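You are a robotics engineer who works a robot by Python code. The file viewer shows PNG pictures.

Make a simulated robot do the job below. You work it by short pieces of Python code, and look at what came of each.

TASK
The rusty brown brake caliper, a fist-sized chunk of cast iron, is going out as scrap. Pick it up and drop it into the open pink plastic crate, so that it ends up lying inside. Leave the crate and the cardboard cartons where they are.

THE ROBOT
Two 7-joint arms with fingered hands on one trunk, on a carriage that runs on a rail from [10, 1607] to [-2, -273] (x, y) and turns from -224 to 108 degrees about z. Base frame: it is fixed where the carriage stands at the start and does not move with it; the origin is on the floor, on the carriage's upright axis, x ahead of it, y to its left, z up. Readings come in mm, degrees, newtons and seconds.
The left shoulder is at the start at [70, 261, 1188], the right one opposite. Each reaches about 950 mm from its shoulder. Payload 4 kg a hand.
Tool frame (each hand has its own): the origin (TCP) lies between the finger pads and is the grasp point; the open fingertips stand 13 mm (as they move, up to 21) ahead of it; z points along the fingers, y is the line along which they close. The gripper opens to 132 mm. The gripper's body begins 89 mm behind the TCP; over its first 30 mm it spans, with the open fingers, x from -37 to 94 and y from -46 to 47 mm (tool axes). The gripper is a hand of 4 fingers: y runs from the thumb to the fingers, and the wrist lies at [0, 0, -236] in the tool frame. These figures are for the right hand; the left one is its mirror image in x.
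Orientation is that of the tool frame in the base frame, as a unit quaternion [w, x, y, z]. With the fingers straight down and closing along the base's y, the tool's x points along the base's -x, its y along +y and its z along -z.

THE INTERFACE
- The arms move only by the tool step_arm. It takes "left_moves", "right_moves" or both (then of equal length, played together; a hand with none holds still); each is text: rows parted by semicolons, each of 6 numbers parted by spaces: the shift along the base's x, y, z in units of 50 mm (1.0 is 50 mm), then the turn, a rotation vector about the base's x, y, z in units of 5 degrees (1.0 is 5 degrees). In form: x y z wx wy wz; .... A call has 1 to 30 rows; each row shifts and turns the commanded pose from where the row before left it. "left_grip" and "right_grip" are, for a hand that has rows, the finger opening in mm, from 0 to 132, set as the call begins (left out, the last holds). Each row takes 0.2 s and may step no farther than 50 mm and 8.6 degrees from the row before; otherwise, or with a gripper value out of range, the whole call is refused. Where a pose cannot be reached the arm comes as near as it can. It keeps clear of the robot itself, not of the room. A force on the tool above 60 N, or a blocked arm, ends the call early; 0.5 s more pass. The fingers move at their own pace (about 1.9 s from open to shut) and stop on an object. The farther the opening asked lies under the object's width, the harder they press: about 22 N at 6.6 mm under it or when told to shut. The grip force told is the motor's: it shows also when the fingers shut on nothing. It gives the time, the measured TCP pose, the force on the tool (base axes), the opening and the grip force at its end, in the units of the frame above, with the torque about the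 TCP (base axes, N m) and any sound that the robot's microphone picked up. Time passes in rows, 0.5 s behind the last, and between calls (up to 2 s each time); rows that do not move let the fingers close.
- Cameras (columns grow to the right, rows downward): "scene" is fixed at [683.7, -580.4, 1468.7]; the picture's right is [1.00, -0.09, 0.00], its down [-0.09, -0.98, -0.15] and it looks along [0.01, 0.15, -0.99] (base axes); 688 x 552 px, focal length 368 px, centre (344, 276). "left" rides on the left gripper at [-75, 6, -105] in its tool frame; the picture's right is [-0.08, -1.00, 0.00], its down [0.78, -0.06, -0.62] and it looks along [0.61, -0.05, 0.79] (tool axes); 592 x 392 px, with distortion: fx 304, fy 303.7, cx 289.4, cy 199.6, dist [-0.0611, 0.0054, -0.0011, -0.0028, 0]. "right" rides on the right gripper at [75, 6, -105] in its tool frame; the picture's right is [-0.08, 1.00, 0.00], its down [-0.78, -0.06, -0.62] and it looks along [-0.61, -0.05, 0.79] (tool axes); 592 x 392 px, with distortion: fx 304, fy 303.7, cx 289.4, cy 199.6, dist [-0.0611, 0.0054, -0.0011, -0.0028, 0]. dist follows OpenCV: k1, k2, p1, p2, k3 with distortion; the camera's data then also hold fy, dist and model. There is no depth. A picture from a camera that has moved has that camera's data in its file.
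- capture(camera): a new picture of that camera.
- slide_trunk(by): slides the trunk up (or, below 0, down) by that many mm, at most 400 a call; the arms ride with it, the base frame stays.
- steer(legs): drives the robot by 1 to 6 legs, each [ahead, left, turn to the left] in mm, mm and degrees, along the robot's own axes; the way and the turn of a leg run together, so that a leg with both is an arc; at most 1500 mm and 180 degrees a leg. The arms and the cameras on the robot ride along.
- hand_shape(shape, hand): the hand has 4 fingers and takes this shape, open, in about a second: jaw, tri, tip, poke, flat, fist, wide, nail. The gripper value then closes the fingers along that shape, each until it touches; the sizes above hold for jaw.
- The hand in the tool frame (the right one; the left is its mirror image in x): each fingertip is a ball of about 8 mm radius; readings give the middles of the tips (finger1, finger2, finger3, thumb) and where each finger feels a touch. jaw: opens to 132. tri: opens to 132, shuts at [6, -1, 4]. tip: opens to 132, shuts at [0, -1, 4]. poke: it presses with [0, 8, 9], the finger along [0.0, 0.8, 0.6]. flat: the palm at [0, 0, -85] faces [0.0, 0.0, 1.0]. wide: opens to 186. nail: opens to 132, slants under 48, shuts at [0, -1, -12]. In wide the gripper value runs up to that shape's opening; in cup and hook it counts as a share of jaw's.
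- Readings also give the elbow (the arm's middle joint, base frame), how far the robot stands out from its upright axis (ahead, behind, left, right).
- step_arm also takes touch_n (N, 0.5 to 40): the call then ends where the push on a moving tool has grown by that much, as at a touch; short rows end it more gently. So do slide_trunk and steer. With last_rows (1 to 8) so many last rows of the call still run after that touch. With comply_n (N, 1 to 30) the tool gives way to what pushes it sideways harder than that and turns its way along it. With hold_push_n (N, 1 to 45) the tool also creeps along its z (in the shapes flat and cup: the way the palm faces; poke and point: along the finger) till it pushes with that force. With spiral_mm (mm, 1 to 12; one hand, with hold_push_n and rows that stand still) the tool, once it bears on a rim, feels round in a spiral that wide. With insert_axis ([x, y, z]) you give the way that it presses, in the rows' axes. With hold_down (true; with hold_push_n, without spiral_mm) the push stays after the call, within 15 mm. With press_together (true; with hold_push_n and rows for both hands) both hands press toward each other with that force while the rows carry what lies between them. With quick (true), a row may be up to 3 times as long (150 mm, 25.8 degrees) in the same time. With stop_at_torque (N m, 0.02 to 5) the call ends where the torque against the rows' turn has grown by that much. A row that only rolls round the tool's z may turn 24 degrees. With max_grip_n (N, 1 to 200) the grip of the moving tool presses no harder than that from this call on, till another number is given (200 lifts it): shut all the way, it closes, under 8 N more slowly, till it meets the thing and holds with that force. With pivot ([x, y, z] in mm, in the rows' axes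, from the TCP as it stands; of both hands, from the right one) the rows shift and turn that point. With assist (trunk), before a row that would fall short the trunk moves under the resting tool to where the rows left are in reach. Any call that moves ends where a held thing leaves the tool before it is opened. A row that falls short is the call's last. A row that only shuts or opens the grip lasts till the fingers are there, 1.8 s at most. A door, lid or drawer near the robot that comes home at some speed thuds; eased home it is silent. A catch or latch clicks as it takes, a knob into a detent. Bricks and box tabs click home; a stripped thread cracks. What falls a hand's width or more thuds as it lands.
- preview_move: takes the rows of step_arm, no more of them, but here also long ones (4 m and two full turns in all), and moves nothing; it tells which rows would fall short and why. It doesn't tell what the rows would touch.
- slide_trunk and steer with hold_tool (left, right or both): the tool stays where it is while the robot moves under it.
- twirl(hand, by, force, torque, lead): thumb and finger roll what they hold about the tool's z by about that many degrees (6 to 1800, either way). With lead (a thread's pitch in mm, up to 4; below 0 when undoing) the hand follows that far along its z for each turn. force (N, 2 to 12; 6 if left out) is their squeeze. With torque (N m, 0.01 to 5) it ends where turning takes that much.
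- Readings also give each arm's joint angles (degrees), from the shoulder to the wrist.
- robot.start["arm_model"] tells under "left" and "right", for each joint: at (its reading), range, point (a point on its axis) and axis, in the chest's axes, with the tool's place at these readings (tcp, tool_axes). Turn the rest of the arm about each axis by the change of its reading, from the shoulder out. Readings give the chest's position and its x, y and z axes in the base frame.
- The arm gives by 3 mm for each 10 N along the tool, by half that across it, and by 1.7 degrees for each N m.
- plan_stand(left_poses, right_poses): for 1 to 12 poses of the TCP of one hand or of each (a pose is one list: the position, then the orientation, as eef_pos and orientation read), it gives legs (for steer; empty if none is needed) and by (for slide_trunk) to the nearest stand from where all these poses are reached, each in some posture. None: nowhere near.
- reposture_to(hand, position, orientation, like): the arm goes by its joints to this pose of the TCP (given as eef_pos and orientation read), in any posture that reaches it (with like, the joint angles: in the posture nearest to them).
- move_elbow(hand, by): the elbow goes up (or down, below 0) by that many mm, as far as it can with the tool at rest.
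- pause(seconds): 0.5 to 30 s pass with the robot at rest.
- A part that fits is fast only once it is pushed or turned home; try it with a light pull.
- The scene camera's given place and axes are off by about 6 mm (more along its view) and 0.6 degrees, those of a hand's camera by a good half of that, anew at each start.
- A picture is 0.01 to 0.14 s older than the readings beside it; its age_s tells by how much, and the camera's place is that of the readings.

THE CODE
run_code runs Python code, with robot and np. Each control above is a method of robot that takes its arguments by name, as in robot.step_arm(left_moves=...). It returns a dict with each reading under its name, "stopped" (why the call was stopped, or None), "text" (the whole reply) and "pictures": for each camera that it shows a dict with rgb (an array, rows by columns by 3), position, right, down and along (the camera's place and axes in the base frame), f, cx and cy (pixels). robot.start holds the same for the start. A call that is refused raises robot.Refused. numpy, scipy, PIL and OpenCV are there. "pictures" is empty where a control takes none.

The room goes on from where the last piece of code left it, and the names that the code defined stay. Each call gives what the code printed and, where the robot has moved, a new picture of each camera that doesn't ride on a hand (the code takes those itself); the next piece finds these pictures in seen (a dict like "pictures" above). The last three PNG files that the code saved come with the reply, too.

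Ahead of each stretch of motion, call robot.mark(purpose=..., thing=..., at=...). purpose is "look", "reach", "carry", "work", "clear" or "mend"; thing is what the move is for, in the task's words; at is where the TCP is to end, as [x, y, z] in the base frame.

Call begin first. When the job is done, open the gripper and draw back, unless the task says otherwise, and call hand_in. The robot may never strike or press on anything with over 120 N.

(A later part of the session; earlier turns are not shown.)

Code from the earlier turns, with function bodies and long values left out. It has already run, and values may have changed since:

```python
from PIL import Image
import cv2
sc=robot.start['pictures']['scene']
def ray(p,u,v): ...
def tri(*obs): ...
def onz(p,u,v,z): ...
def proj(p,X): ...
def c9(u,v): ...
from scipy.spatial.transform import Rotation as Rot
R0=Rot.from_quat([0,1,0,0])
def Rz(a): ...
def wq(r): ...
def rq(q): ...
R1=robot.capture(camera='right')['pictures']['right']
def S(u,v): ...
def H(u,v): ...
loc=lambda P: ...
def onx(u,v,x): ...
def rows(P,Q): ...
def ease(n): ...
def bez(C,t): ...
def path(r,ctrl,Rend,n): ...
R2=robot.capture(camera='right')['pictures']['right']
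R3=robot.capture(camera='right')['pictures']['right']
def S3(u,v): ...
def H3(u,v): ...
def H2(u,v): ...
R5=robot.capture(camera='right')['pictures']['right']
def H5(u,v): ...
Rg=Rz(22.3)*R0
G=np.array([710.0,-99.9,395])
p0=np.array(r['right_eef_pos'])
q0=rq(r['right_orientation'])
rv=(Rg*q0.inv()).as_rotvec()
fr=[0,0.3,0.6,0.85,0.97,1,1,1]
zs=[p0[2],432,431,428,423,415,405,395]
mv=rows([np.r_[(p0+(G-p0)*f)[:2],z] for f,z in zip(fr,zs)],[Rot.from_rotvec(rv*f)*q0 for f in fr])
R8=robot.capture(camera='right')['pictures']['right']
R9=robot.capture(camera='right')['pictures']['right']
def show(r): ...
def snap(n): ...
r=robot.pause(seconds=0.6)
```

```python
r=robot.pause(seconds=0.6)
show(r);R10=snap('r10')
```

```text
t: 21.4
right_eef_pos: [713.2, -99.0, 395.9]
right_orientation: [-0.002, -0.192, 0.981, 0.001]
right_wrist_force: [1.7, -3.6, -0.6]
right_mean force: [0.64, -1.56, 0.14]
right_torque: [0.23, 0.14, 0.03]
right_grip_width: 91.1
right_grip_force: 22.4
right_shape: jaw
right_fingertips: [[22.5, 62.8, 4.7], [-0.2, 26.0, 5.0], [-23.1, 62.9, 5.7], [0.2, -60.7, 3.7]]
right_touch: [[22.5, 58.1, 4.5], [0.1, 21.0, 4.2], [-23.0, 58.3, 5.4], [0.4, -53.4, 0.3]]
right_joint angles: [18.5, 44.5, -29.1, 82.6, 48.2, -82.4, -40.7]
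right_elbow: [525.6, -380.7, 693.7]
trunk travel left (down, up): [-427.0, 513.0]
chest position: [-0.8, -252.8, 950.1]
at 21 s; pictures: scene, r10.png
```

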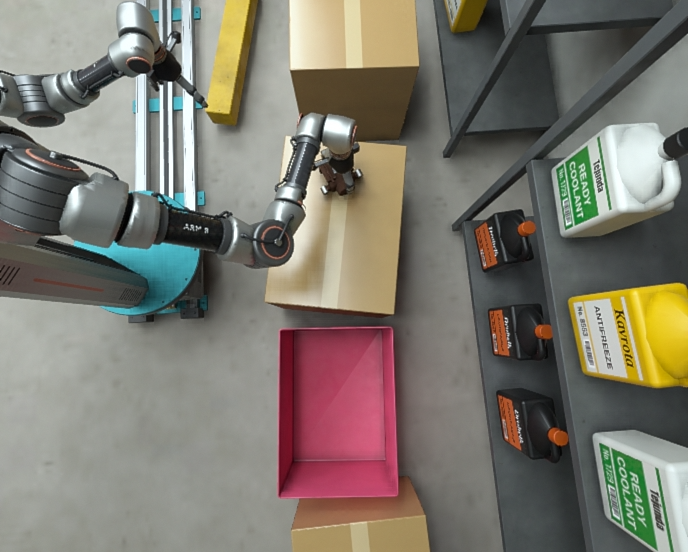

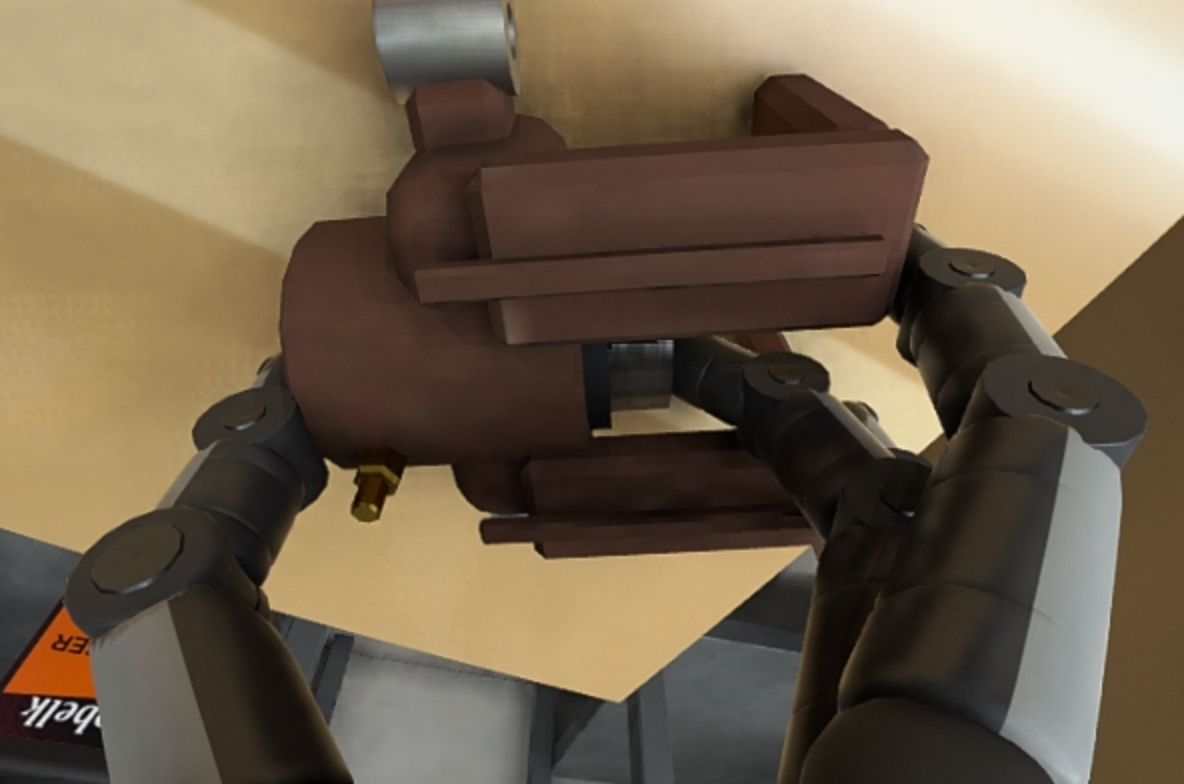

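```python
robot.mark(purpose='carry',thing='brake caliper',at=[630,-780,75])
r=robot.step_arm(right_moves='0 0 0.08 0 0 0; 0 0 0.14 0 0 0; 0 0 0.2 0 0 0; 0 0 0.24 0 0 0; 0 0 0.2 0 0 0; 0 0 0.12 0 0 0')
show(r);R11=snap('r11')
Rc=Rz(-5)*R0
mv=path(r,[[700,-350,490],[645,-740,490],[632,-780,430]],Rc,26)
print(robot.preview_move(right_moves=mv))
```

```text
t: 23.1
right_eef_pos: [710.6, -99.3, 437.5]
right_orientation: [0.0, -0.194, 0.981, -0.001]
right_wrist_force: [0.5, -0.2, -0.6]
right_torque: [0.02, 0.0, 0.0]
right_grip_width: 54.1
right_grip_force: 0.0
right_shape: jaw
right_fingertips: [[22.3, 43.9, 5.6], [-0.1, 11.4, 6.3], [-22.8, 43.7, 5.9], [-0.6, -39.8, 4.3]]
right_joint angles: [18.3, 47.3, -27.1, 89.2, 50.0, -87.1, -38.2]
right_elbow: [536.8, -393.3, 710.0]
right joints allow a turn about the tool's z of: [280.0, -140.0]
trunk travel left (down, up): [-428.0, 512.0]
chest position: [-0.7, -252.6, 950.1]
stopped in row 6 (right hand): the held thing left the tool; the commanded pose is now the measured one
{'stopped': None, 'text': 'every row is in reach\nright fingertips at the last pose, as now bent (base frame): [[613.0, -740.0, 424.0], [633.0, -775.0, 423.0], [659.0, -744.0, 423.0], [630.0, -811.0, 425.0]]', 'every row is in reach': '', 'right fingertips at the last pose, as now bent (base frame)': [[613.0, -740.0, 424.0], [633.0, -775.0, 423.0], [659.0, -744.0, 423.0], [630.0, -811.0, 425.0]], 'pictures': {}}
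at 24 s; pictures: scene, r11.png
```

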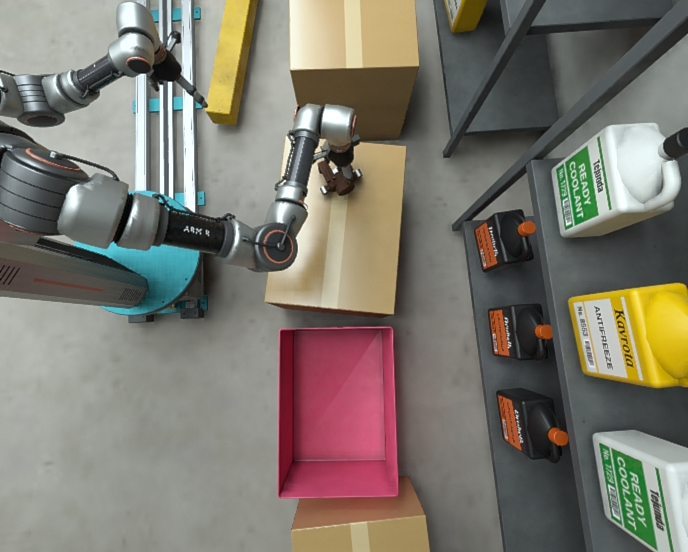

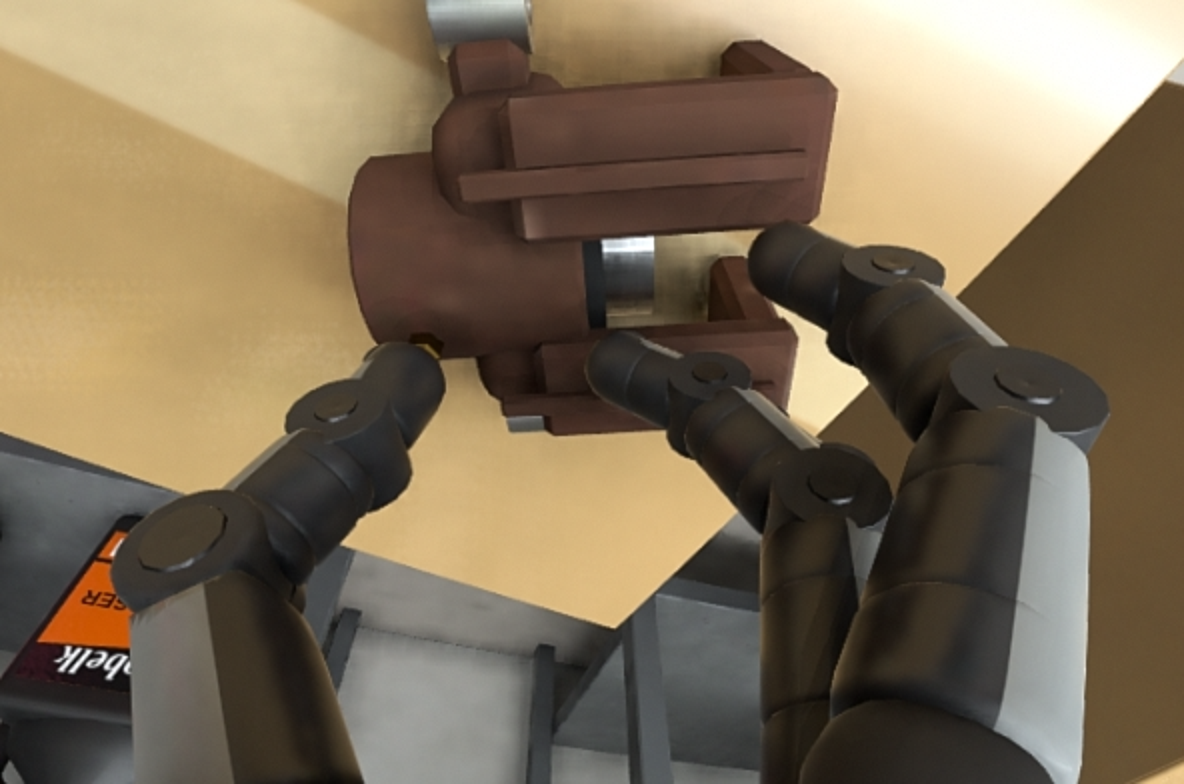

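```python
import time
R12=robot.capture(camera='right')['pictures']['right']
def big(p,box,s,g=0.6):
    return Image.fromarray((255*(p['rgb']/255)**g).astype(np.uint8)).crop(box).resize(((box[2]-box[0])*s,(box[3]-box[1])*s),Image.LANCZOS)
big(R8,(130,0,470,290),4).save('a.png')
big(R12,(150,0,450,250),4).save('b.png')
big(R2,(210,0,360,135),8).save('c.png')
print(R12['position'],R12['age_s'])
```

```text
[ 640.9 -122.9  541.9] 0.02
at 25 s; pictures: a.png, b.png, c.png
```

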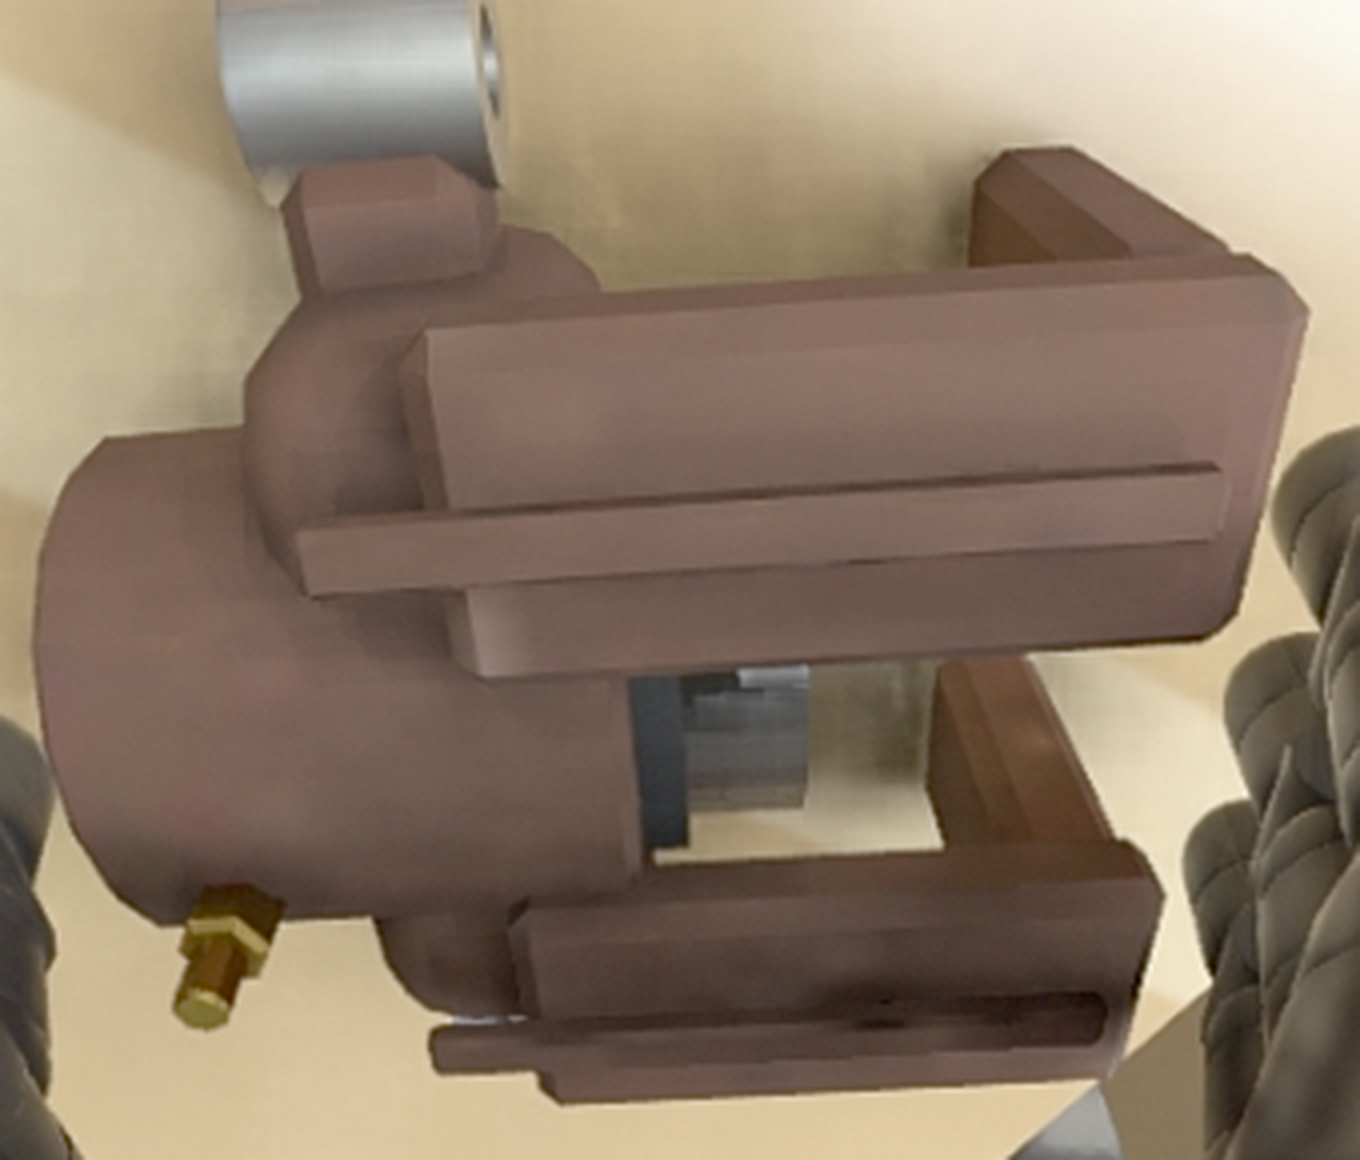

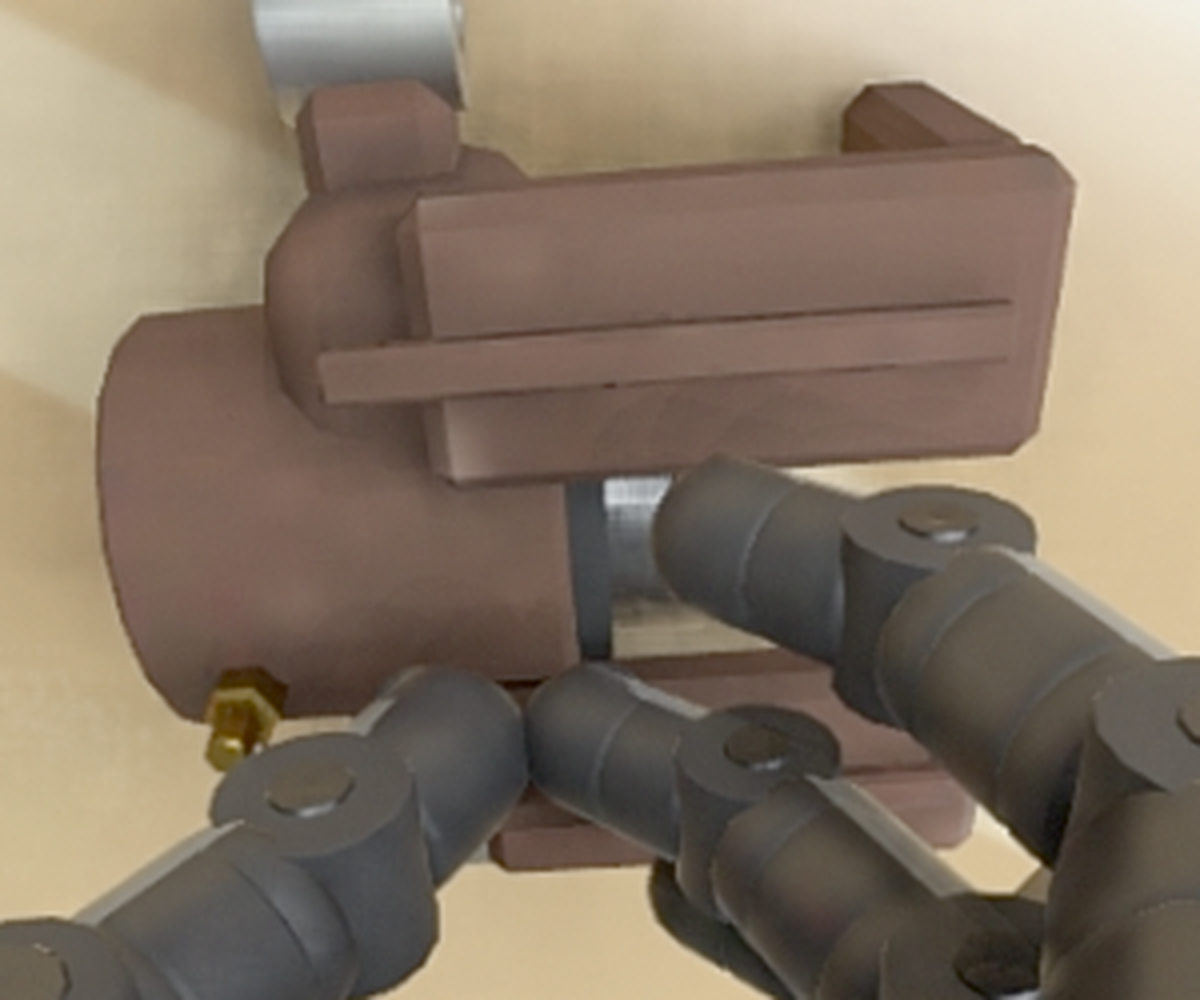

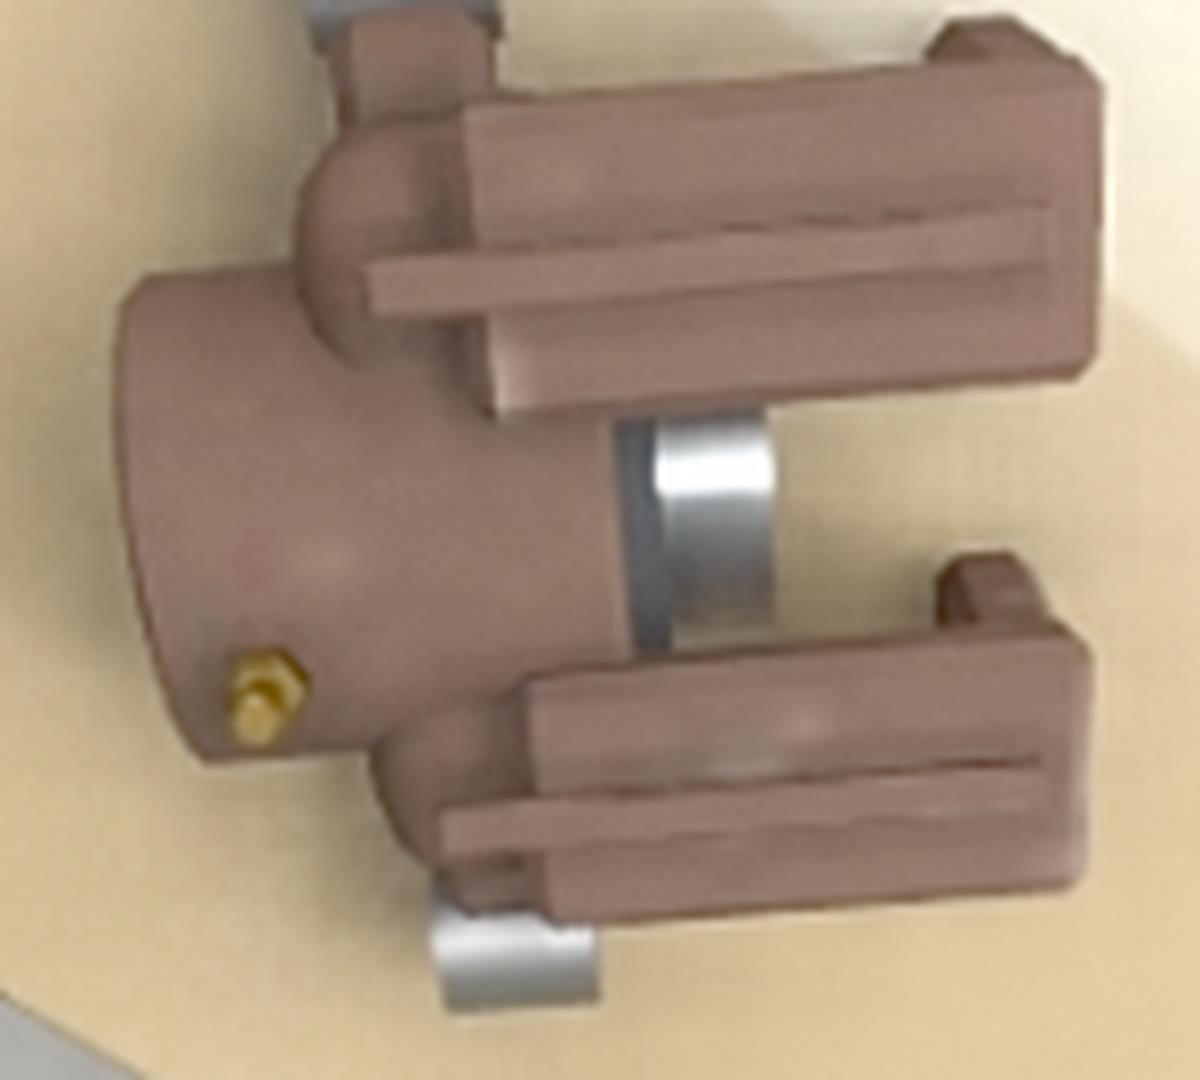

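```python
from scipy.optimize import least_squares
V={'a':(R8,(130,0),4,'C'),'b':(R12,(150,0),4,'E'),'c':(R2,(210,0),8,'A'),'1':(R1,(150,150),9,'A'),'5':(R5,(0,0),2,'C'),'3':(R3,(0,0),2,'B')}
obs={
'ribL root out':{'a':(298,530),'b':(320,355),'c':(368,265),'5':(560,15),'1':(340,520)},
'ribL root in':{'a':(310,596),'b':(327,404),'c':(372,315),'5':(561,52),'1':(335,552)},
'ribL tip out':{'a':(1222,472),'b':(1010,305),'c':(1048,215),'5':(955,25),'1':(853,672)},
'ribL tip in':{'a':(1215,538),'b':(1003,358),'c':(1047,262),'5':(948,58)},
'armL root out low':{'a':(427,330),'b':(418,199),'c':(465,108),'1':(462,425)},
'armL root in':{'a':(483,676),'b':(455,484),'c':(497,420),'5':(625,115),'1':(425,622)},
'armL tip out':{'a':(1308,312),'b':(1075,185),'c':(1103,90),'1':(920,590)},
'armL tip in':{'a':(1212,637),'b':(1015,453),'c':(1080,378),'5':(936,124),'1':(850,740)},
'ribR root out':{'a':(440,1074),'c':(443,857),'5':(565,332),'3':(603,252)},
'bleeder':{'a':(202,1010),'b':(228,750),'c':(254,722),'5':(473,266),'3':(527,192),'1':(135,733)},
'footL l':{'a':(1005,150),'b':(870,85),'c':(960,20),'1':(885,355)},
'footL r':{'a':(1070,147),'b':(920,82),'c':(1010,17),'1':(925,357)},
'armR root in low':{'a':(528,902),'c':(532,678),'5':(617,248),'3':(645,178),'1':(360,735)},
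'armR root out':{'a':(560,1104),'b':(508,870),'c':(555,925),'5':(617,362),'3':(645,283),'1':(325,872)},
'armR tip out':{'a':(1105,1078),'b':(955,848),'c':(1072,888),'5':(860,362),'3':(862,278),'1':(735,992)},
'earL l':{'a':(312,165),'b':(318,88),'c':(358,14),'1':(412,268)},
'earL r':{'a':(435,157),'b':(415,82),'c':(455,8),'1':(520,300)},
'footR l':{'c':(962,555),'5':(793,191),'3':(797,137)},
'footR r':{'c':(1015,552),'5':(817,190),'3':(817,136)},
}
names=list(obs);poses0={'A':(766,-71,119),'B':(720.5,-46,116.8),'C':(689.2,-49,112.3),'E':(690,-49,112.3)}
def c2w(L,ps):
    x,y,t=ps;t=np.radians(t);L=np.atleast_2d(L)
    return np.c_[x+L[:,0]*np.cos(t)+L[:,1]*np.sin(t),y+L[:,0]*np.sin(t)-L[:,1]*np.cos(t),L[:,2]]
def unpack(v):
    ps={'C':poses0['C'],'A':v[0:3],'B':v[3:6],'E':v[6:9]};return ps,v[9:].reshape(-1,3)
def res(v):
    ps,Pn=unpack(v);o=[]
    for n,Pp in zip(names,Pn):
        for k,uv in obs[n].items():
            cam,off,s,pk=V[k]
            o+=list(proj(cam,c2w(Pp,ps[pk])[0])-(np.array(off)+np.array(uv)/s-0.5))
    return np.array(o)
v0=np.r_[poses0['A'],poses0['B'],poses0['E'],np.tile([-50,0,400.],len(names))]
so=least_squares(res,v0,loss='soft_l1')
PS,Pn=unpack(so.x);print(PS,np.sqrt(np.mean(res(so.x)**2)))
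for n,Pp in zip(names,Pn): print(n,Pp.round(1))
```

```text
{'C': (689.2, -49, 112.3), 'A': array([766.63128154, -70.94684873, 119.34318076]), 'B': array([720.721797  , -57.60576122, 117.07137832]), 'E': array([688.45616717, -49.23424759, 112.35811333])} 0.6162349882457063
ribL root out [-78.5 -32.5 411.5]
ribL root in [-78.7 -27.  412.2]
ribL tip out [ -5.6 -32.1 411. ]
ribL tip in [ -5.6 -26.8 411.7]
armL root out low [-66.9 -45.2 403.6]
armL root in [-66.6 -14.9 407.2]
armL tip out [  1.4 -42.5 405.5]
armL tip in [ -0.7 -13.5 405.5]
ribR root out [-79.   33.5 411.7]
bleeder [-97.7  12.4 419.9]
footL l [-10.2 -46.2 356.4]
footL r [ -2.5 -45.7 353.4]
armR root in low [-66.9  15.2 404.3]
armR root out [-66.7  45.3 407.5]
armR tip out [ -1.2  46.2 407.2]
earL l [-79.  -54.2 382.3]
earL r [-67.6 -54.1 383.4]
footR l [ -8.2  20.5 348.7]
footR r [ -0.6  20.4 348.1]
at 25 s; pictures: none, as the robot has not moved
```

```python
def boxpts(lo,hi,ch):
    lo=np.array(lo,float);hi=np.array(hi,float);o=[]
    for s in np.ndindex(2,2,2):
        c=np.where(s,hi,lo);sg=np.where(s,-1,1)
        for k in range(3):
            d=sg*ch;d=d.astype(float);d[k]=0;o.append(c+d)
    return np.array(o)
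def cylpts(a0,a1,b,z,rad):
    t=np.linspace(0,2*np.pi,40);return np.vstack([np.c_[np.full(40,a),b+rad*np.cos(t),z+rad*np.sin(t)] for a in (a0,a1)])
rng=np.random.default_rng(0);U=rng.normal(size=(800,3));U/=np.linalg.norm(U,axis=1)[:,None]
def model():
    M=[cylpts(-110,-51,0.3,377.5,28.5),cylpts(-51,-35,0.3,377.5,17)]
    for s in (-1,1):
        m=np.array([1,s,1])
        M+=[boxpts([-69,13.5,396],[1,46,408],2.5)*m,boxpts([-12,20,349],[1,44,400],2.5)*m,boxpts([-82,35,367],[-65,55,384],2.5)*m,cylpts(-85,-63,60*s,374,10),(U*[19,17,27]+[-69,29,380])*m]
    return M
def overlay(cam,pk,box,s):
    I=np.array(big(cam,box,s))
    for Pm in model():
        uv=np.array([proj(cam,w) for w in c2w(Pm,PS[pk])]);uv=((uv+0.5-box[:2])*s).astype(np.int32)
        cv2.polylines(I,[cv2.convexHull(uv)],True,(0,255,0),1)
    return Image.fromarray(I)
overlay(R8,'C',(130,0,470,290),4).save('a.png');overlay(R1,'A',(150,150,270,270),9).save('b.png');overlay(sc,'A',(335,145,400,210),16).save('c.png')
# finger joints in the tool frame
def toolcam(p,rd):
    Rt=rq(rd[1]).inv();q=dict(p);q['position']=Rt.apply(p['position']-np.array(rd[0]))
    for k in('right','down','along'): q[k]=Rt.apply(p[k])
    return q
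tc=toolcam(R8,([710.7,-98.2,396.5],[-0.003,-0.192,0.981,0]));print(tc['position'],tc['along'])
for lab,items in {
 'f1 74.8':[(992,265,33),(1040,385,34)],'f1 63.9':[(975,268,33),(1063,392,34)],'f1 43.9':[(893,265,33),(1027,383,34)],
 'f2 54.5':[(900,378,10)],'f2 27.8':[(788,376,10),(905,497,11)],'f2 11.4':[(710,372,10),(833,487,11)],
 'th -74.7':[(200,413,11),(180,537,12)],'th -65.5':[(223,413,11),(147,552,12)],'th -60.7':[(245,413,11),(137,560,12)],'th -39.8':[(337,405,11),(181,537,12)]}.items():
    print(lab,[onx(*i) for i in items])
```

```text
[  74.004172      5.48430278 -103.55962027] [-0.61486894 -0.04760615  0.7872374 ]
f1 74.8 [array([ 33. ,  61.7, -25.5]), array([ 34. ,  50.9, -54.5])]
f1 63.9 [array([ 33. ,  58.9, -26.2]), array([ 34. ,  52.6, -55.9])]
f1 43.9 [array([ 33. ,  47.9, -23.9]), array([ 34. ,  49.7, -54.1])]
f2 54.5 [array([ 10. ,  55.8, -21. ])]
f2 27.8 [array([ 10. ,  37.1, -18.5]), array([ 11. ,  44.9, -48.5])]
f2 11.4 [array([ 10. ,  23.9, -16. ]), array([ 11. ,  35.9, -45.9])]
th -74.7 [array([ 11. , -67.8, -20.6]), array([ 12. , -55.1, -50.3])]
th -65.5 [array([ 11. , -63.2, -21. ]), array([ 12. , -58.7, -52.8])]
th -60.7 [array([ 11. , -58.9, -21.4]), array([ 12. , -59.5, -54.2])]
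th -39.8 [array([ 11. , -42.1, -20.6]), array([ 12. , -55. , -50.3])]
at 25 s; pictures: a.png, b.png, c.png
```

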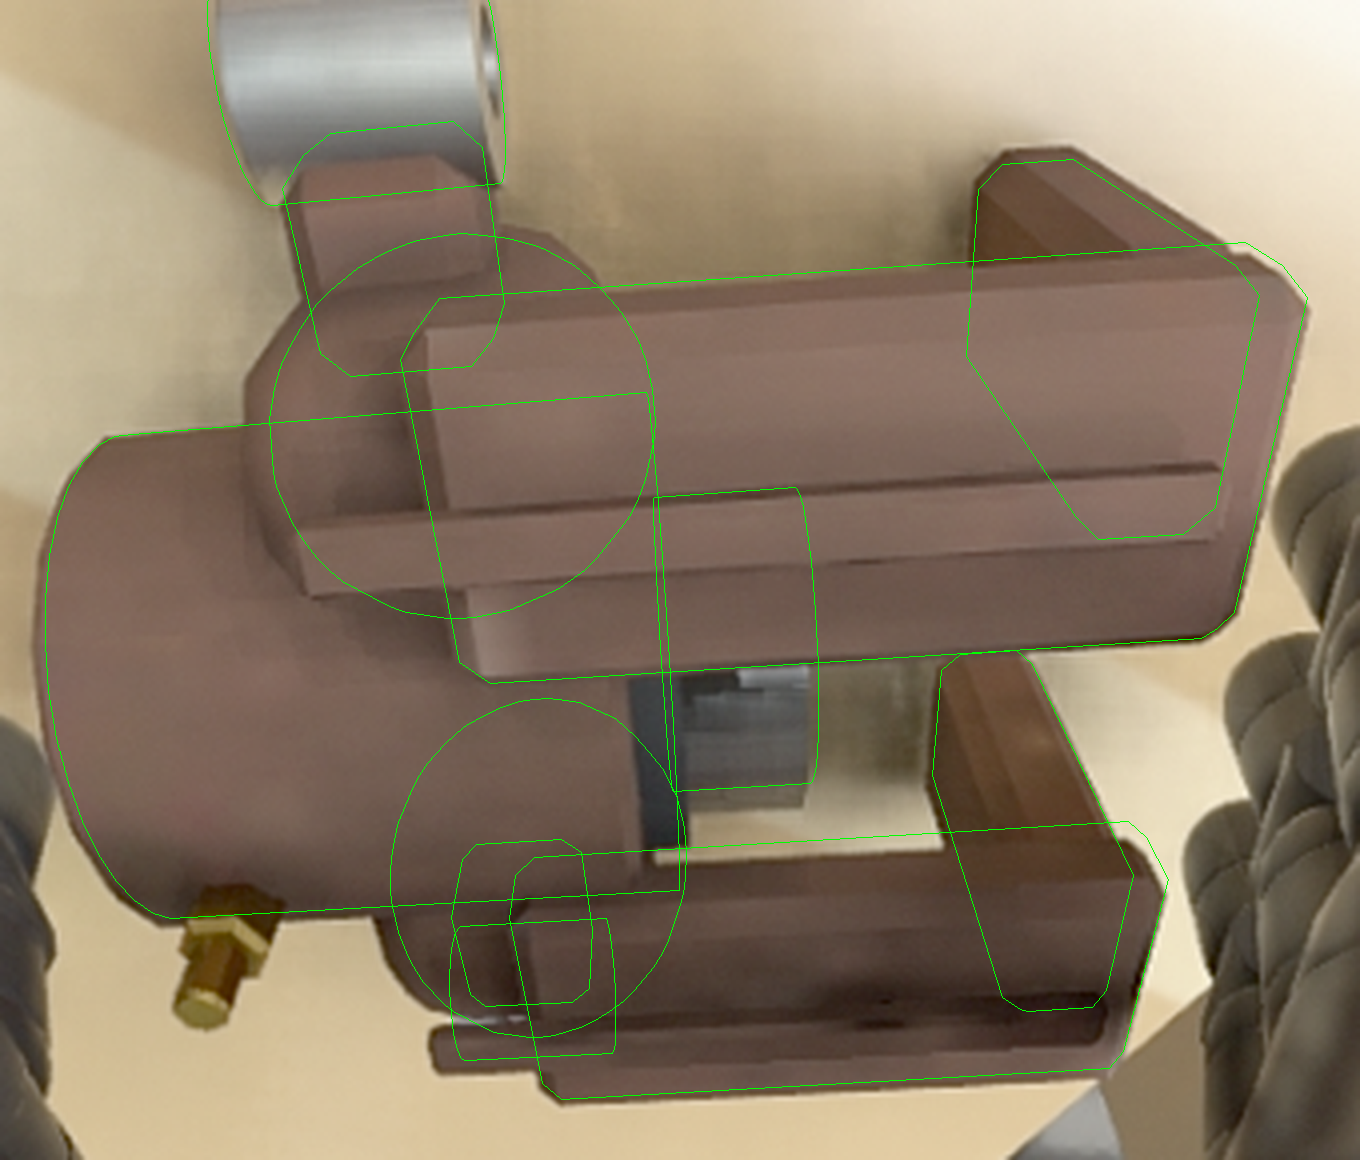

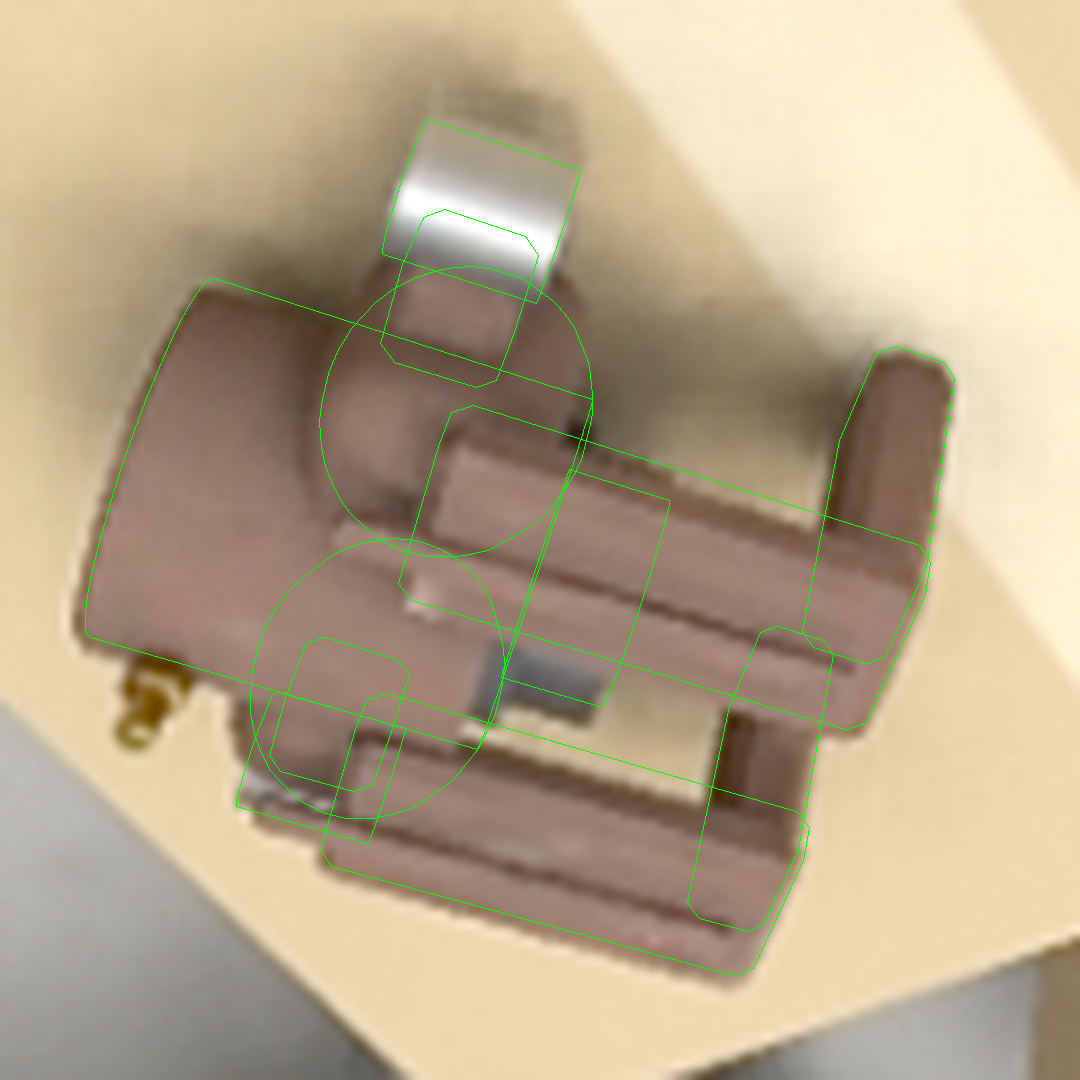

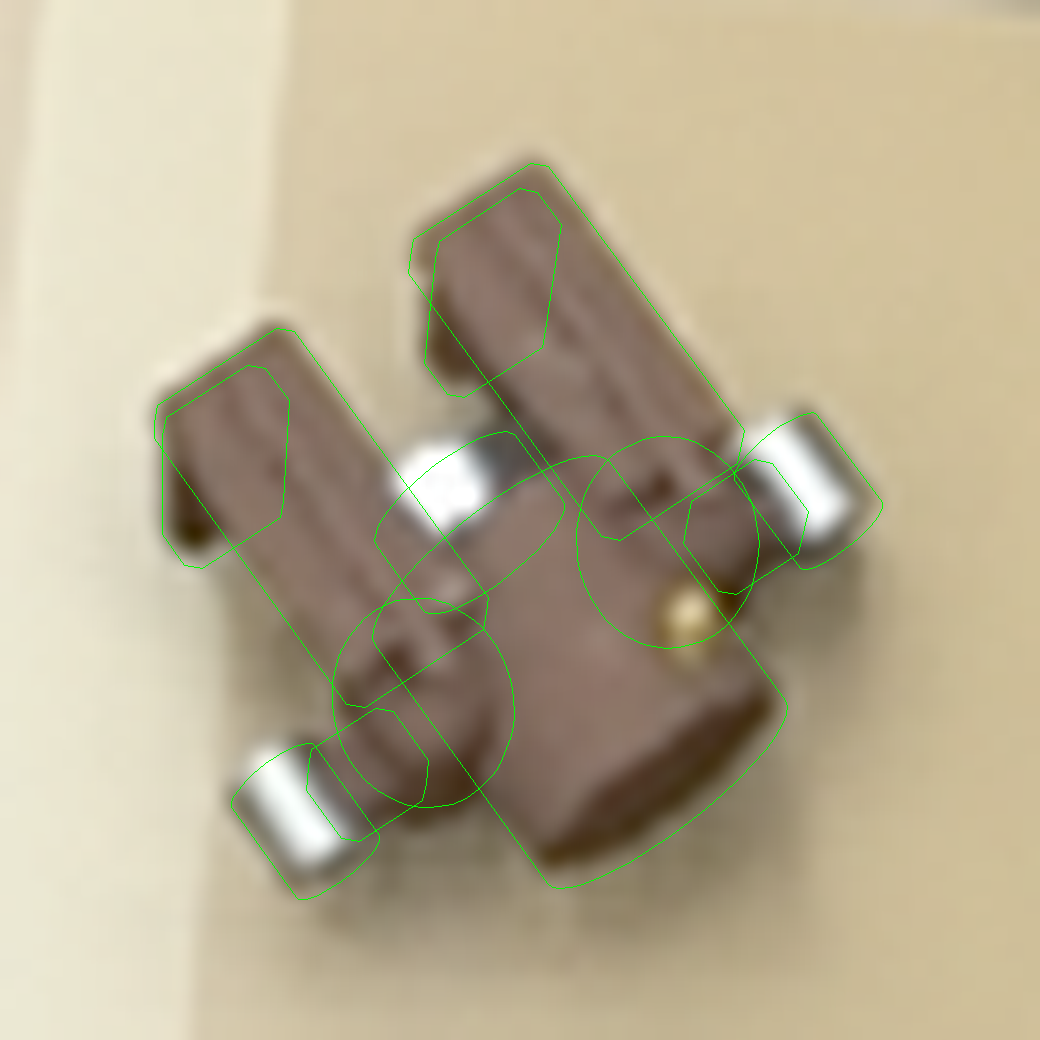

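```python
from scipy.optimize import linprog
print('thumb shut',onx(2*(150+310/4),2*785/4,11),'f2',onx(2*(150+758/4),2*748/4,9),'f1',onx(2*(150+938/4),2*522/4,32))
def sd_box(P,lo,hi,rr):
    c=(np.array(lo)+np.array(hi))/2;h=(np.array(hi)-np.array(lo))/2-rr;q=np.abs(P-c)-h
    return np.linalg.norm(np.maximum(q,0),axis=-1)+np.minimum(q.max(-1),0)-rr
def sd_cyl(P,a0,a1,b,z,rad):
    q=np.stack([np.abs(P[...,0]-(a0+a1)/2)-(a1-a0)/2,np.hypot(P[...,1]-b,P[...,2]-z)-rad],-1)
    return np.linalg.norm(np.maximum(q,0),axis=-1)+np.minimum(q.max(-1),0)
# right-handed caliper frame: x=a, y=-b (symmetric), z up
def sdf(P):
    Q=P.copy();Q[...,1]=np.abs(Q[...,1])
    d=[sd_cyl(Q,-110.5,-53,0,378,29),sd_cyl(Q,-53,-48,0,378,21),sd_cyl(Q,-53,-36,0,378,18),sd_box(Q,[-69,14,399.5],[1,46,408.5],2),sd_box(Q,[-12,20,349],[1,45,402],2),sd_box(Q,[-82,35,366],[-65,56,384],2),sd_cyl(Q,-85,-63,60,374,10),
       np.sqrt((Q[...,0]+70)**2+(Q[...,1]-28)**2+(Q[...,2]-np.clip(Q[...,2],366,391))**2)-16.5]
    return np.min(d,0)
def grad(p):
    E=np.eye(3)*0.2;g=sdf(p+E)-sdf(p-E);return g/(np.linalg.norm(g)+1e-9)
FT=np.array([[8,21.5,-15,34,-44],[11.4,24.5,-15.5,36.5,-45],[27.8,38,-18,46,-47.5],[43.9,49.5,-20.5,52,-51],[54.5,56.5,-21,54.5,-52],[63.9,61,-22.5,55,-52],[74.8,64,-22,53.5,-51],[102,82,-36,60,-58]])
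TT=np.array([[10,20,-18,40,-43],[39.8,43,-20,56,-49],[60.7,60.5,-21,60,-52.5],[65.5,64.5,-20.5,60,-52],[74.7,69,-20,56,-49],[102,86,-36,64,-58]])
def chain(k,ys):
    T=TT if k==3 else FT;sg=-1 if k==3 else 1;x=[23,0,-23,0][k]
    v=[np.interp(ys,T[:,0],T[:,i]) for i in range(1,5)];zt=np.interp(ys,[0,75,102],[5,5,-14]);o=np.ones_like(ys)
    J=[np.stack([x*o,sg*y,z],-1) for y,z in((ys,zt),(v[0],v[1]),(v[2],v[3]),(28*o,-90*o))]
    t=np.linspace(0,1,10,endpoint=False)[None,:,None]
    Pp=np.concatenate([J[i][:,None]*(1-t)+J[i+1][:,None]*t for i in range(3)],1)
    rad=np.repeat([9.5,10,11.5] if k==3 else [8,8.7,10],10)
    return Pp,rad
YS={75:np.arange(75,8.9,-1.),102:np.arange(102,8.9,-1.)}
CH={(m,k):chain(k,YS[m]) for m in YS for k in range(4)}
def contacts(pos,Rt,m=75,use=(0,1,2,3)):
    M=Rt.as_matrix();out=[]
    for k in use:
        Pp,rad=CH[m,k];W=Pp@M.T+pos;d=sdf(W)-rad
        sweep=W[0][None]-np.arange(0,70,5.)[:,None,None]*M[:,2]
        if (sdf(sweep)-rad).min()<1.5: return None
        hit=np.where(d.min(1)<0)[0];i=hit[0] if len(hit) else len(W)-1
        if (W[:i+1,:,2]-rad).min()<350: return None
        if len(hit):
            j=d[i].argmin();n=-grad(W[i,j]);vel=(W[i,j]-W[i-1,j]);out.append((k,W[i,j]+n*rad[j],n,vel,YS[m][i],j))
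    return out
def cap(cs,mu,com):
    if cs is None or len(cs)<2 or cs[-1][0]!=3: return 0
    cols=[];own=[];vs=[]
    for i,(k,p,n,vel,_,_) in enumerate(cs):
        t1=np.cross(n,[0.01,0.02,1]);t1/=np.linalg.norm(t1);t2=np.cross(n,t1)
        for th in np.linspace(0,2*np.pi,8,endpoint=False):
            for tor in(-1,1):
                f=n+mu*(np.cos(th)*t1+np.sin(th)*t2);cols.append(np.r_[f,(np.cross(p-com,f)+tor*2*mu*n)/50]);own.append(i);vs.append(f@vel/max(np.linalg.norm(vel),0.5))
    A=np.array(cols).T;own=np.array(own);vs=np.array(vs);nf=len(cs)-1
    Aeq=np.c_[A,[0,0,-1,0,0,0]];Aub=[np.r_[vs*(own==i),0] for i in range(len(cs))];bub=[11]*nf+[22]
    Aub+=[np.r_[1.0*(own==i),0] for i in range(len(cs))];bub+=[22]*nf+[45]
    s=linprog(np.r_[np.zeros(A.shape[1]),-1],A_ub=np.array(Aub),b_ub=bub,A_eq=Aeq,b_eq=np.zeros(6),bounds=(0,None))
    return -s.fun if s.status==0 else 0
def hand(psi,tx,ty): return Rz(psi-90)*R0*Rot.from_euler('xy',[tx,ty],degrees=True)  # psi: thumb->fingers from a
COM=np.array([-62,0,381.])
cs=contacts(np.array([-55,0,396.]),hand(0,0,0));print([(c[0],c[1].round(),c[2].round(2),c[4]) for c in cs]);print([round(cap(cs,mu,COM),1) for mu in(.3,.5,.8)])
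t0=time.time();resu=[]
while time.time()-t0<50:
    x=np.array([rng.uniform(-85,-35),rng.uniform(-25,25),rng.uniform(362,395),rng.uniform(0,180),rng.uniform(-25,25),rng.uniform(-30,30)])
    cs=contacts(x[:3],hand(*x[3:]),102)
    c=cap(cs,0.4,COM)
    if c>0: resu.append((c,x))
resu.sort(key=lambda t:-t[0]);print(len(resu))
for c,x in resu[:25]: print(round(c,1),x.round())
```

```text
thumb shut [ 11.  -21.2 -18.9] f2 [  9.   18.6 -14.7] f1 [ 32.   31.3 -18.3]
[(0, array([  1.,  23., 407.]), array([-1.  , -0.  , -0.09]), np.float64(67.0)), (1, array([-37.,   0., 391.]), array([-1., -0., -0.]), np.float64(26.0)), (2, array([  1., -23., 407.]), array([-1.  , -0.  , -0.09]), np.float64(67.0)), (3, array([-110.,   -0.,  406.]), array([ 1., -0., -0.]), np.float64(65.0))]
[10.2, 19.0, 30.8]
346
16.0 [-54.  22. 389.   6.  -1. -11.]
15.3 [-68.  10. 391.  91.   9.   2.]
14.9 [-50.   8. 394.  83.  13. -25.]
14.2 [-49.  17. 395.  98.   6. -22.]
13.8 [-39.   7. 387.  82.  -6.  -6.]
13.5 [-64.  18. 392.  97. -20.  -8.]
12.9 [-77.   7. 374. 178.  -1.  -6.]
12.6 [-52.  17. 389.  87.  10.   1.]
12.0 [-44. -19. 384.  21.  14.   1.]
11.5 [-76.  14. 393. 109.  -9. -16.]
11.1 [-70.   5. 394. 117.  -2. -21.]
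10.9 [-45.   1. 389.  65.  11.   2.]
10.9 [-51.  -4. 378.  41.   2.  16.]
10.6 [-56.  -8. 387.  89.  16.  -9.]
10.6 [-56.  13. 389.  58.   9.  -7.]
10.5 [-38.   9. 393.  83.  -2.  22.]
10.4 [-37.  -6. 393.  72.  13.  12.]
10.1 [-67.  14. 381.   8.  -7.   1.]
10.1 [-42.   8. 386.  68.  13.  14.]
9.9 [-50. -23. 393.   0. -20. -17.]
9.9 [-49.   9. 392.  84.  11. -19.]
9.8 [-67.  20. 392.   7.  -6.   2.]
9.3 [-60.  -2. 372.  10.  -5.  15.]
9.3 [-57.   7. 392.   5.  17. -19.]
9.0 [-51.  15. 395. 101.  -9. -27.]
at 25 s; pictures: none, as the robot has not moved
```

```python
def ev(x,mu=0.4,m=102,use=(0,1,2,3)): return cap(contacts(x[:3],hand(*x[3:]),m,use),mu,COM)
starts=[x for c,x in resu[:10]]+[np.array(v,float) for v in([-55,0,385,0,0,0],[-73,0,370,180,0,0],[-50,0,370,90,0,0],[-62,5,370,105,0,0],[-62,-5,370,75,0,0],[-65,0,368,45,0,0],[-65,0,368,135,0,0],[-70,0,368,60,0,0],[-60,0,368,120,0,0])]
best=[];t0=time.time()
for x in starts:
    c=ev(x);t1=time.time()
    while time.time()-t1<5:
        y=x+rng.normal(size=6)*np.array([4,4,5,6,5,6])*rng.choice([0.4,1,2]);cy=ev(y)
        if cy>c: x,c=y,cy
    rob=np.median([ev(x+rng.normal(size=6)*np.array([1.5,1.5,1,1,.5,.5])) for _ in range(15)])
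    best.append((c,rob,x));print(round(c,1),round(rob,1),x.round())
```

```text
16.2 10.5 [-55.  24. 394.   6.   3. -16.]
20.9 14.9 [-68.   8. 392.  97.  10.  -7.]
24.2 19.5 [-50.   1. 397.  71.  13. -29.]
17.1 10.1 [-50.  15. 391.  93.   7. -16.]
15.6 13.2 [-34.   6. 389.  85.   2.  -5.]
17.2 8.6 [-63.  17. 392.  97. -17. -12.]
19.8 0.0 [-65.  -0. 375. 184.   8.  -4.]
17.9 13.3 [-52.  15. 384.  87.  10.   8.]
18.4 17.3 [-39. -20. 388.  24.  12.   5.]
24.6 15.9 [-71.   5. 390. 117.   5. -31.]
15.9 10.3 [-47.   3. 400.  -4.   4. -25.]
18.9 0.0 [-66.   1. 374. 177.   6.  -4.]
15.7 5.9 [-50. -16. 396.  74.  11.  -6.]
17.0 12.1 [-58.  -4. 391.  82.  20.  -9.]
15.1 0.0 [-68.  -8. 389.  95.  11.   9.]
14.8 5.4 [-50.   6. 386.  -7.   0. -32.]
9.7 1.8 [-63.   2. 389. 143.   1.   4.]
16.5 0.0 [-72.  10. 372.  42. -14. -59.]
17.3 3.1 [-52.  -5. 369.  92.   4.  -4.]
at 25 s; pictures: none, as the robot has not moved
```

```python
pe=PS['E'];Gc=c2w([-55,0.3,394],pe)[0];print(Gc)
robot.mark(purpose='mend',thing='brake caliper',at=Gc.tolist())
r=robot.step_arm(right_moves='0 0 0 0 0 0',right_grip=132)
print(r['t'],r['right_grip_width'],r['right_fingertips'],r['right_eef_pos'])
R13=snap('r13')
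I=np.array(Image.open('r13.png'))
for Pm in model():
    uv=np.array([proj(R13,w) for w in c2w(Pm,pe)]);cv2.polylines(I,[cv2.convexHull(((uv+0.5)*2).astype(np.int32))],True,(0,255,0),1)
Image.fromarray(I).save('r13.png')
```

```text
[709.65530514 -99.98546973 394.        ]
26.6 131.7 [[23.1, 74.8, 5.3], [-0.1, 73.8, 4.8], [-22.2, 73.8, 5.3], [-0.4, -75.0, 3.7]] [710.4, -99.4, 437.6]
at 27 s; pictures: scene, r13.png
```

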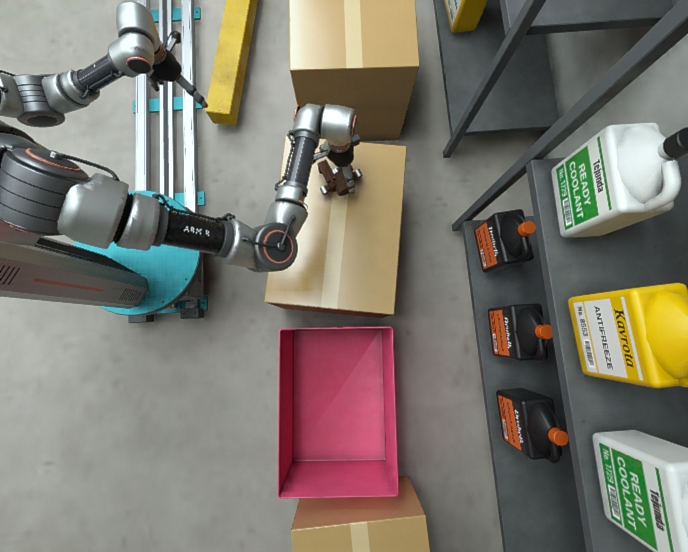

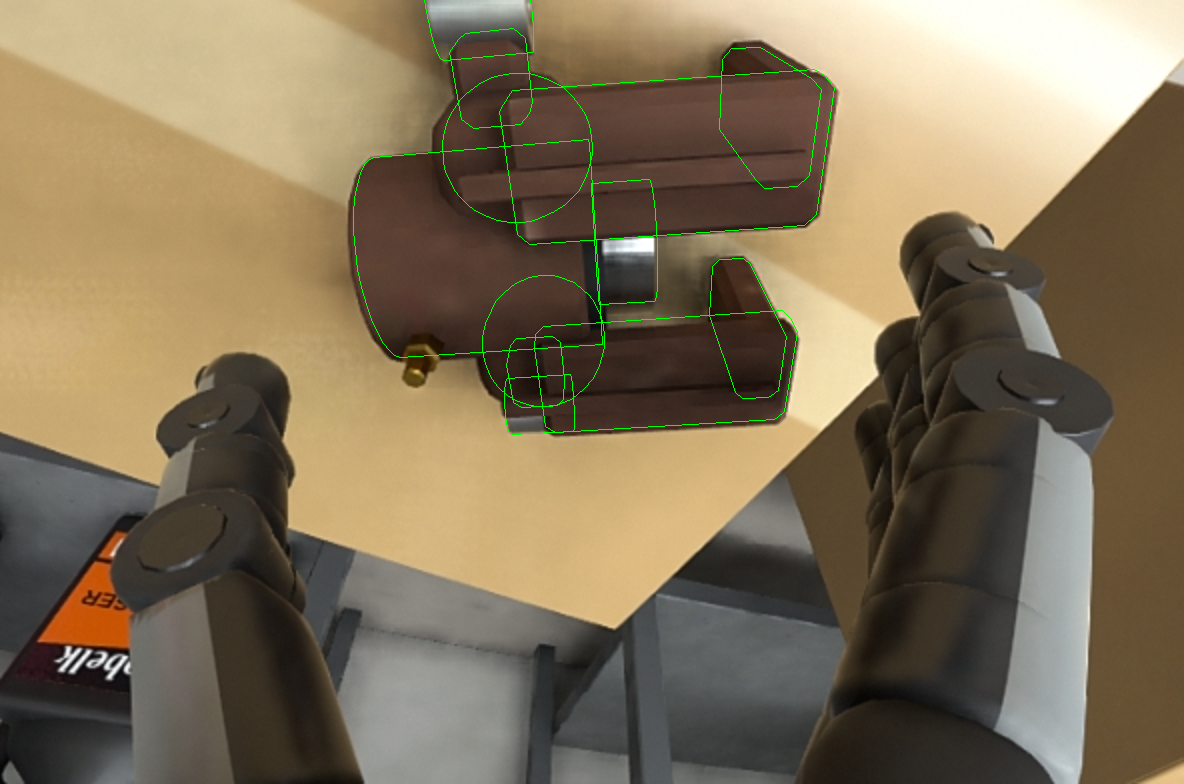

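```python
Gc[2]=391.5
mv=path(r,[Gc.tolist()],Rz(22.4)*R0,5)
r=robot.step_arm(right_moves=mv,touch_n=4)
print(r['stopped'],r['right_eef_pos'],r['right_wrist_force'],r.get('right_touch'))
assert r['right_eef_pos'][2]<398
r=robot.step_arm(right_moves='0 0 0 0 0 0',right_grip=0)
for i in range(8):
    if r['right_grip_force']>18: break
    r=robot.pause(seconds=0.7)
    print(r['t'],r['right_grip_force'],r['right_grip_width'])
show(r);R14=snap('r14')
```

```text
None [711.0, -100.3, 390.2] [0.0, 0.2, -0.8] None
32.0 0.1 105.1
32.8 0.1 99.3
33.6 22.1 92.8
t: 33.6
right_eef_pos: [711.9, -101.8, 389.6]
right_orientation: [-0.001, -0.194, 0.981, -0.001]
right_wrist_force: [0.6, -3.4, 0.2]
right_mean force: [0.01, -0.93, -0.16]
right_torque: [0.08, 0.01, 0.01]
right_grip_width: 92.8
right_grip_force: 22.1
right_shape: jaw
right_fingertips: [[22.5, 65.2, 6.6], [0.1, 25.0, 4.6], [-22.5, 66.1, 6.4], [-0.2, -58.4, 3.6]]
right_touch: [[23.1, 60.0, -19.2], [-1.3, 23.0, -1.6], [-23.6, 60.1, -20.0], [-0.2, -52.2, -18.0]]
right_joint angles: [18.2, 44.4, -29.4, 82.2, 47.9, -81.5, -40.8]
right_elbow: [525.5, -382.5, 698.5]
trunk travel left (down, up): [-428.0, 512.0]
chest position: [-0.8, -252.7, 950.1]
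at 34 s; pictures: scene, r14.png
```

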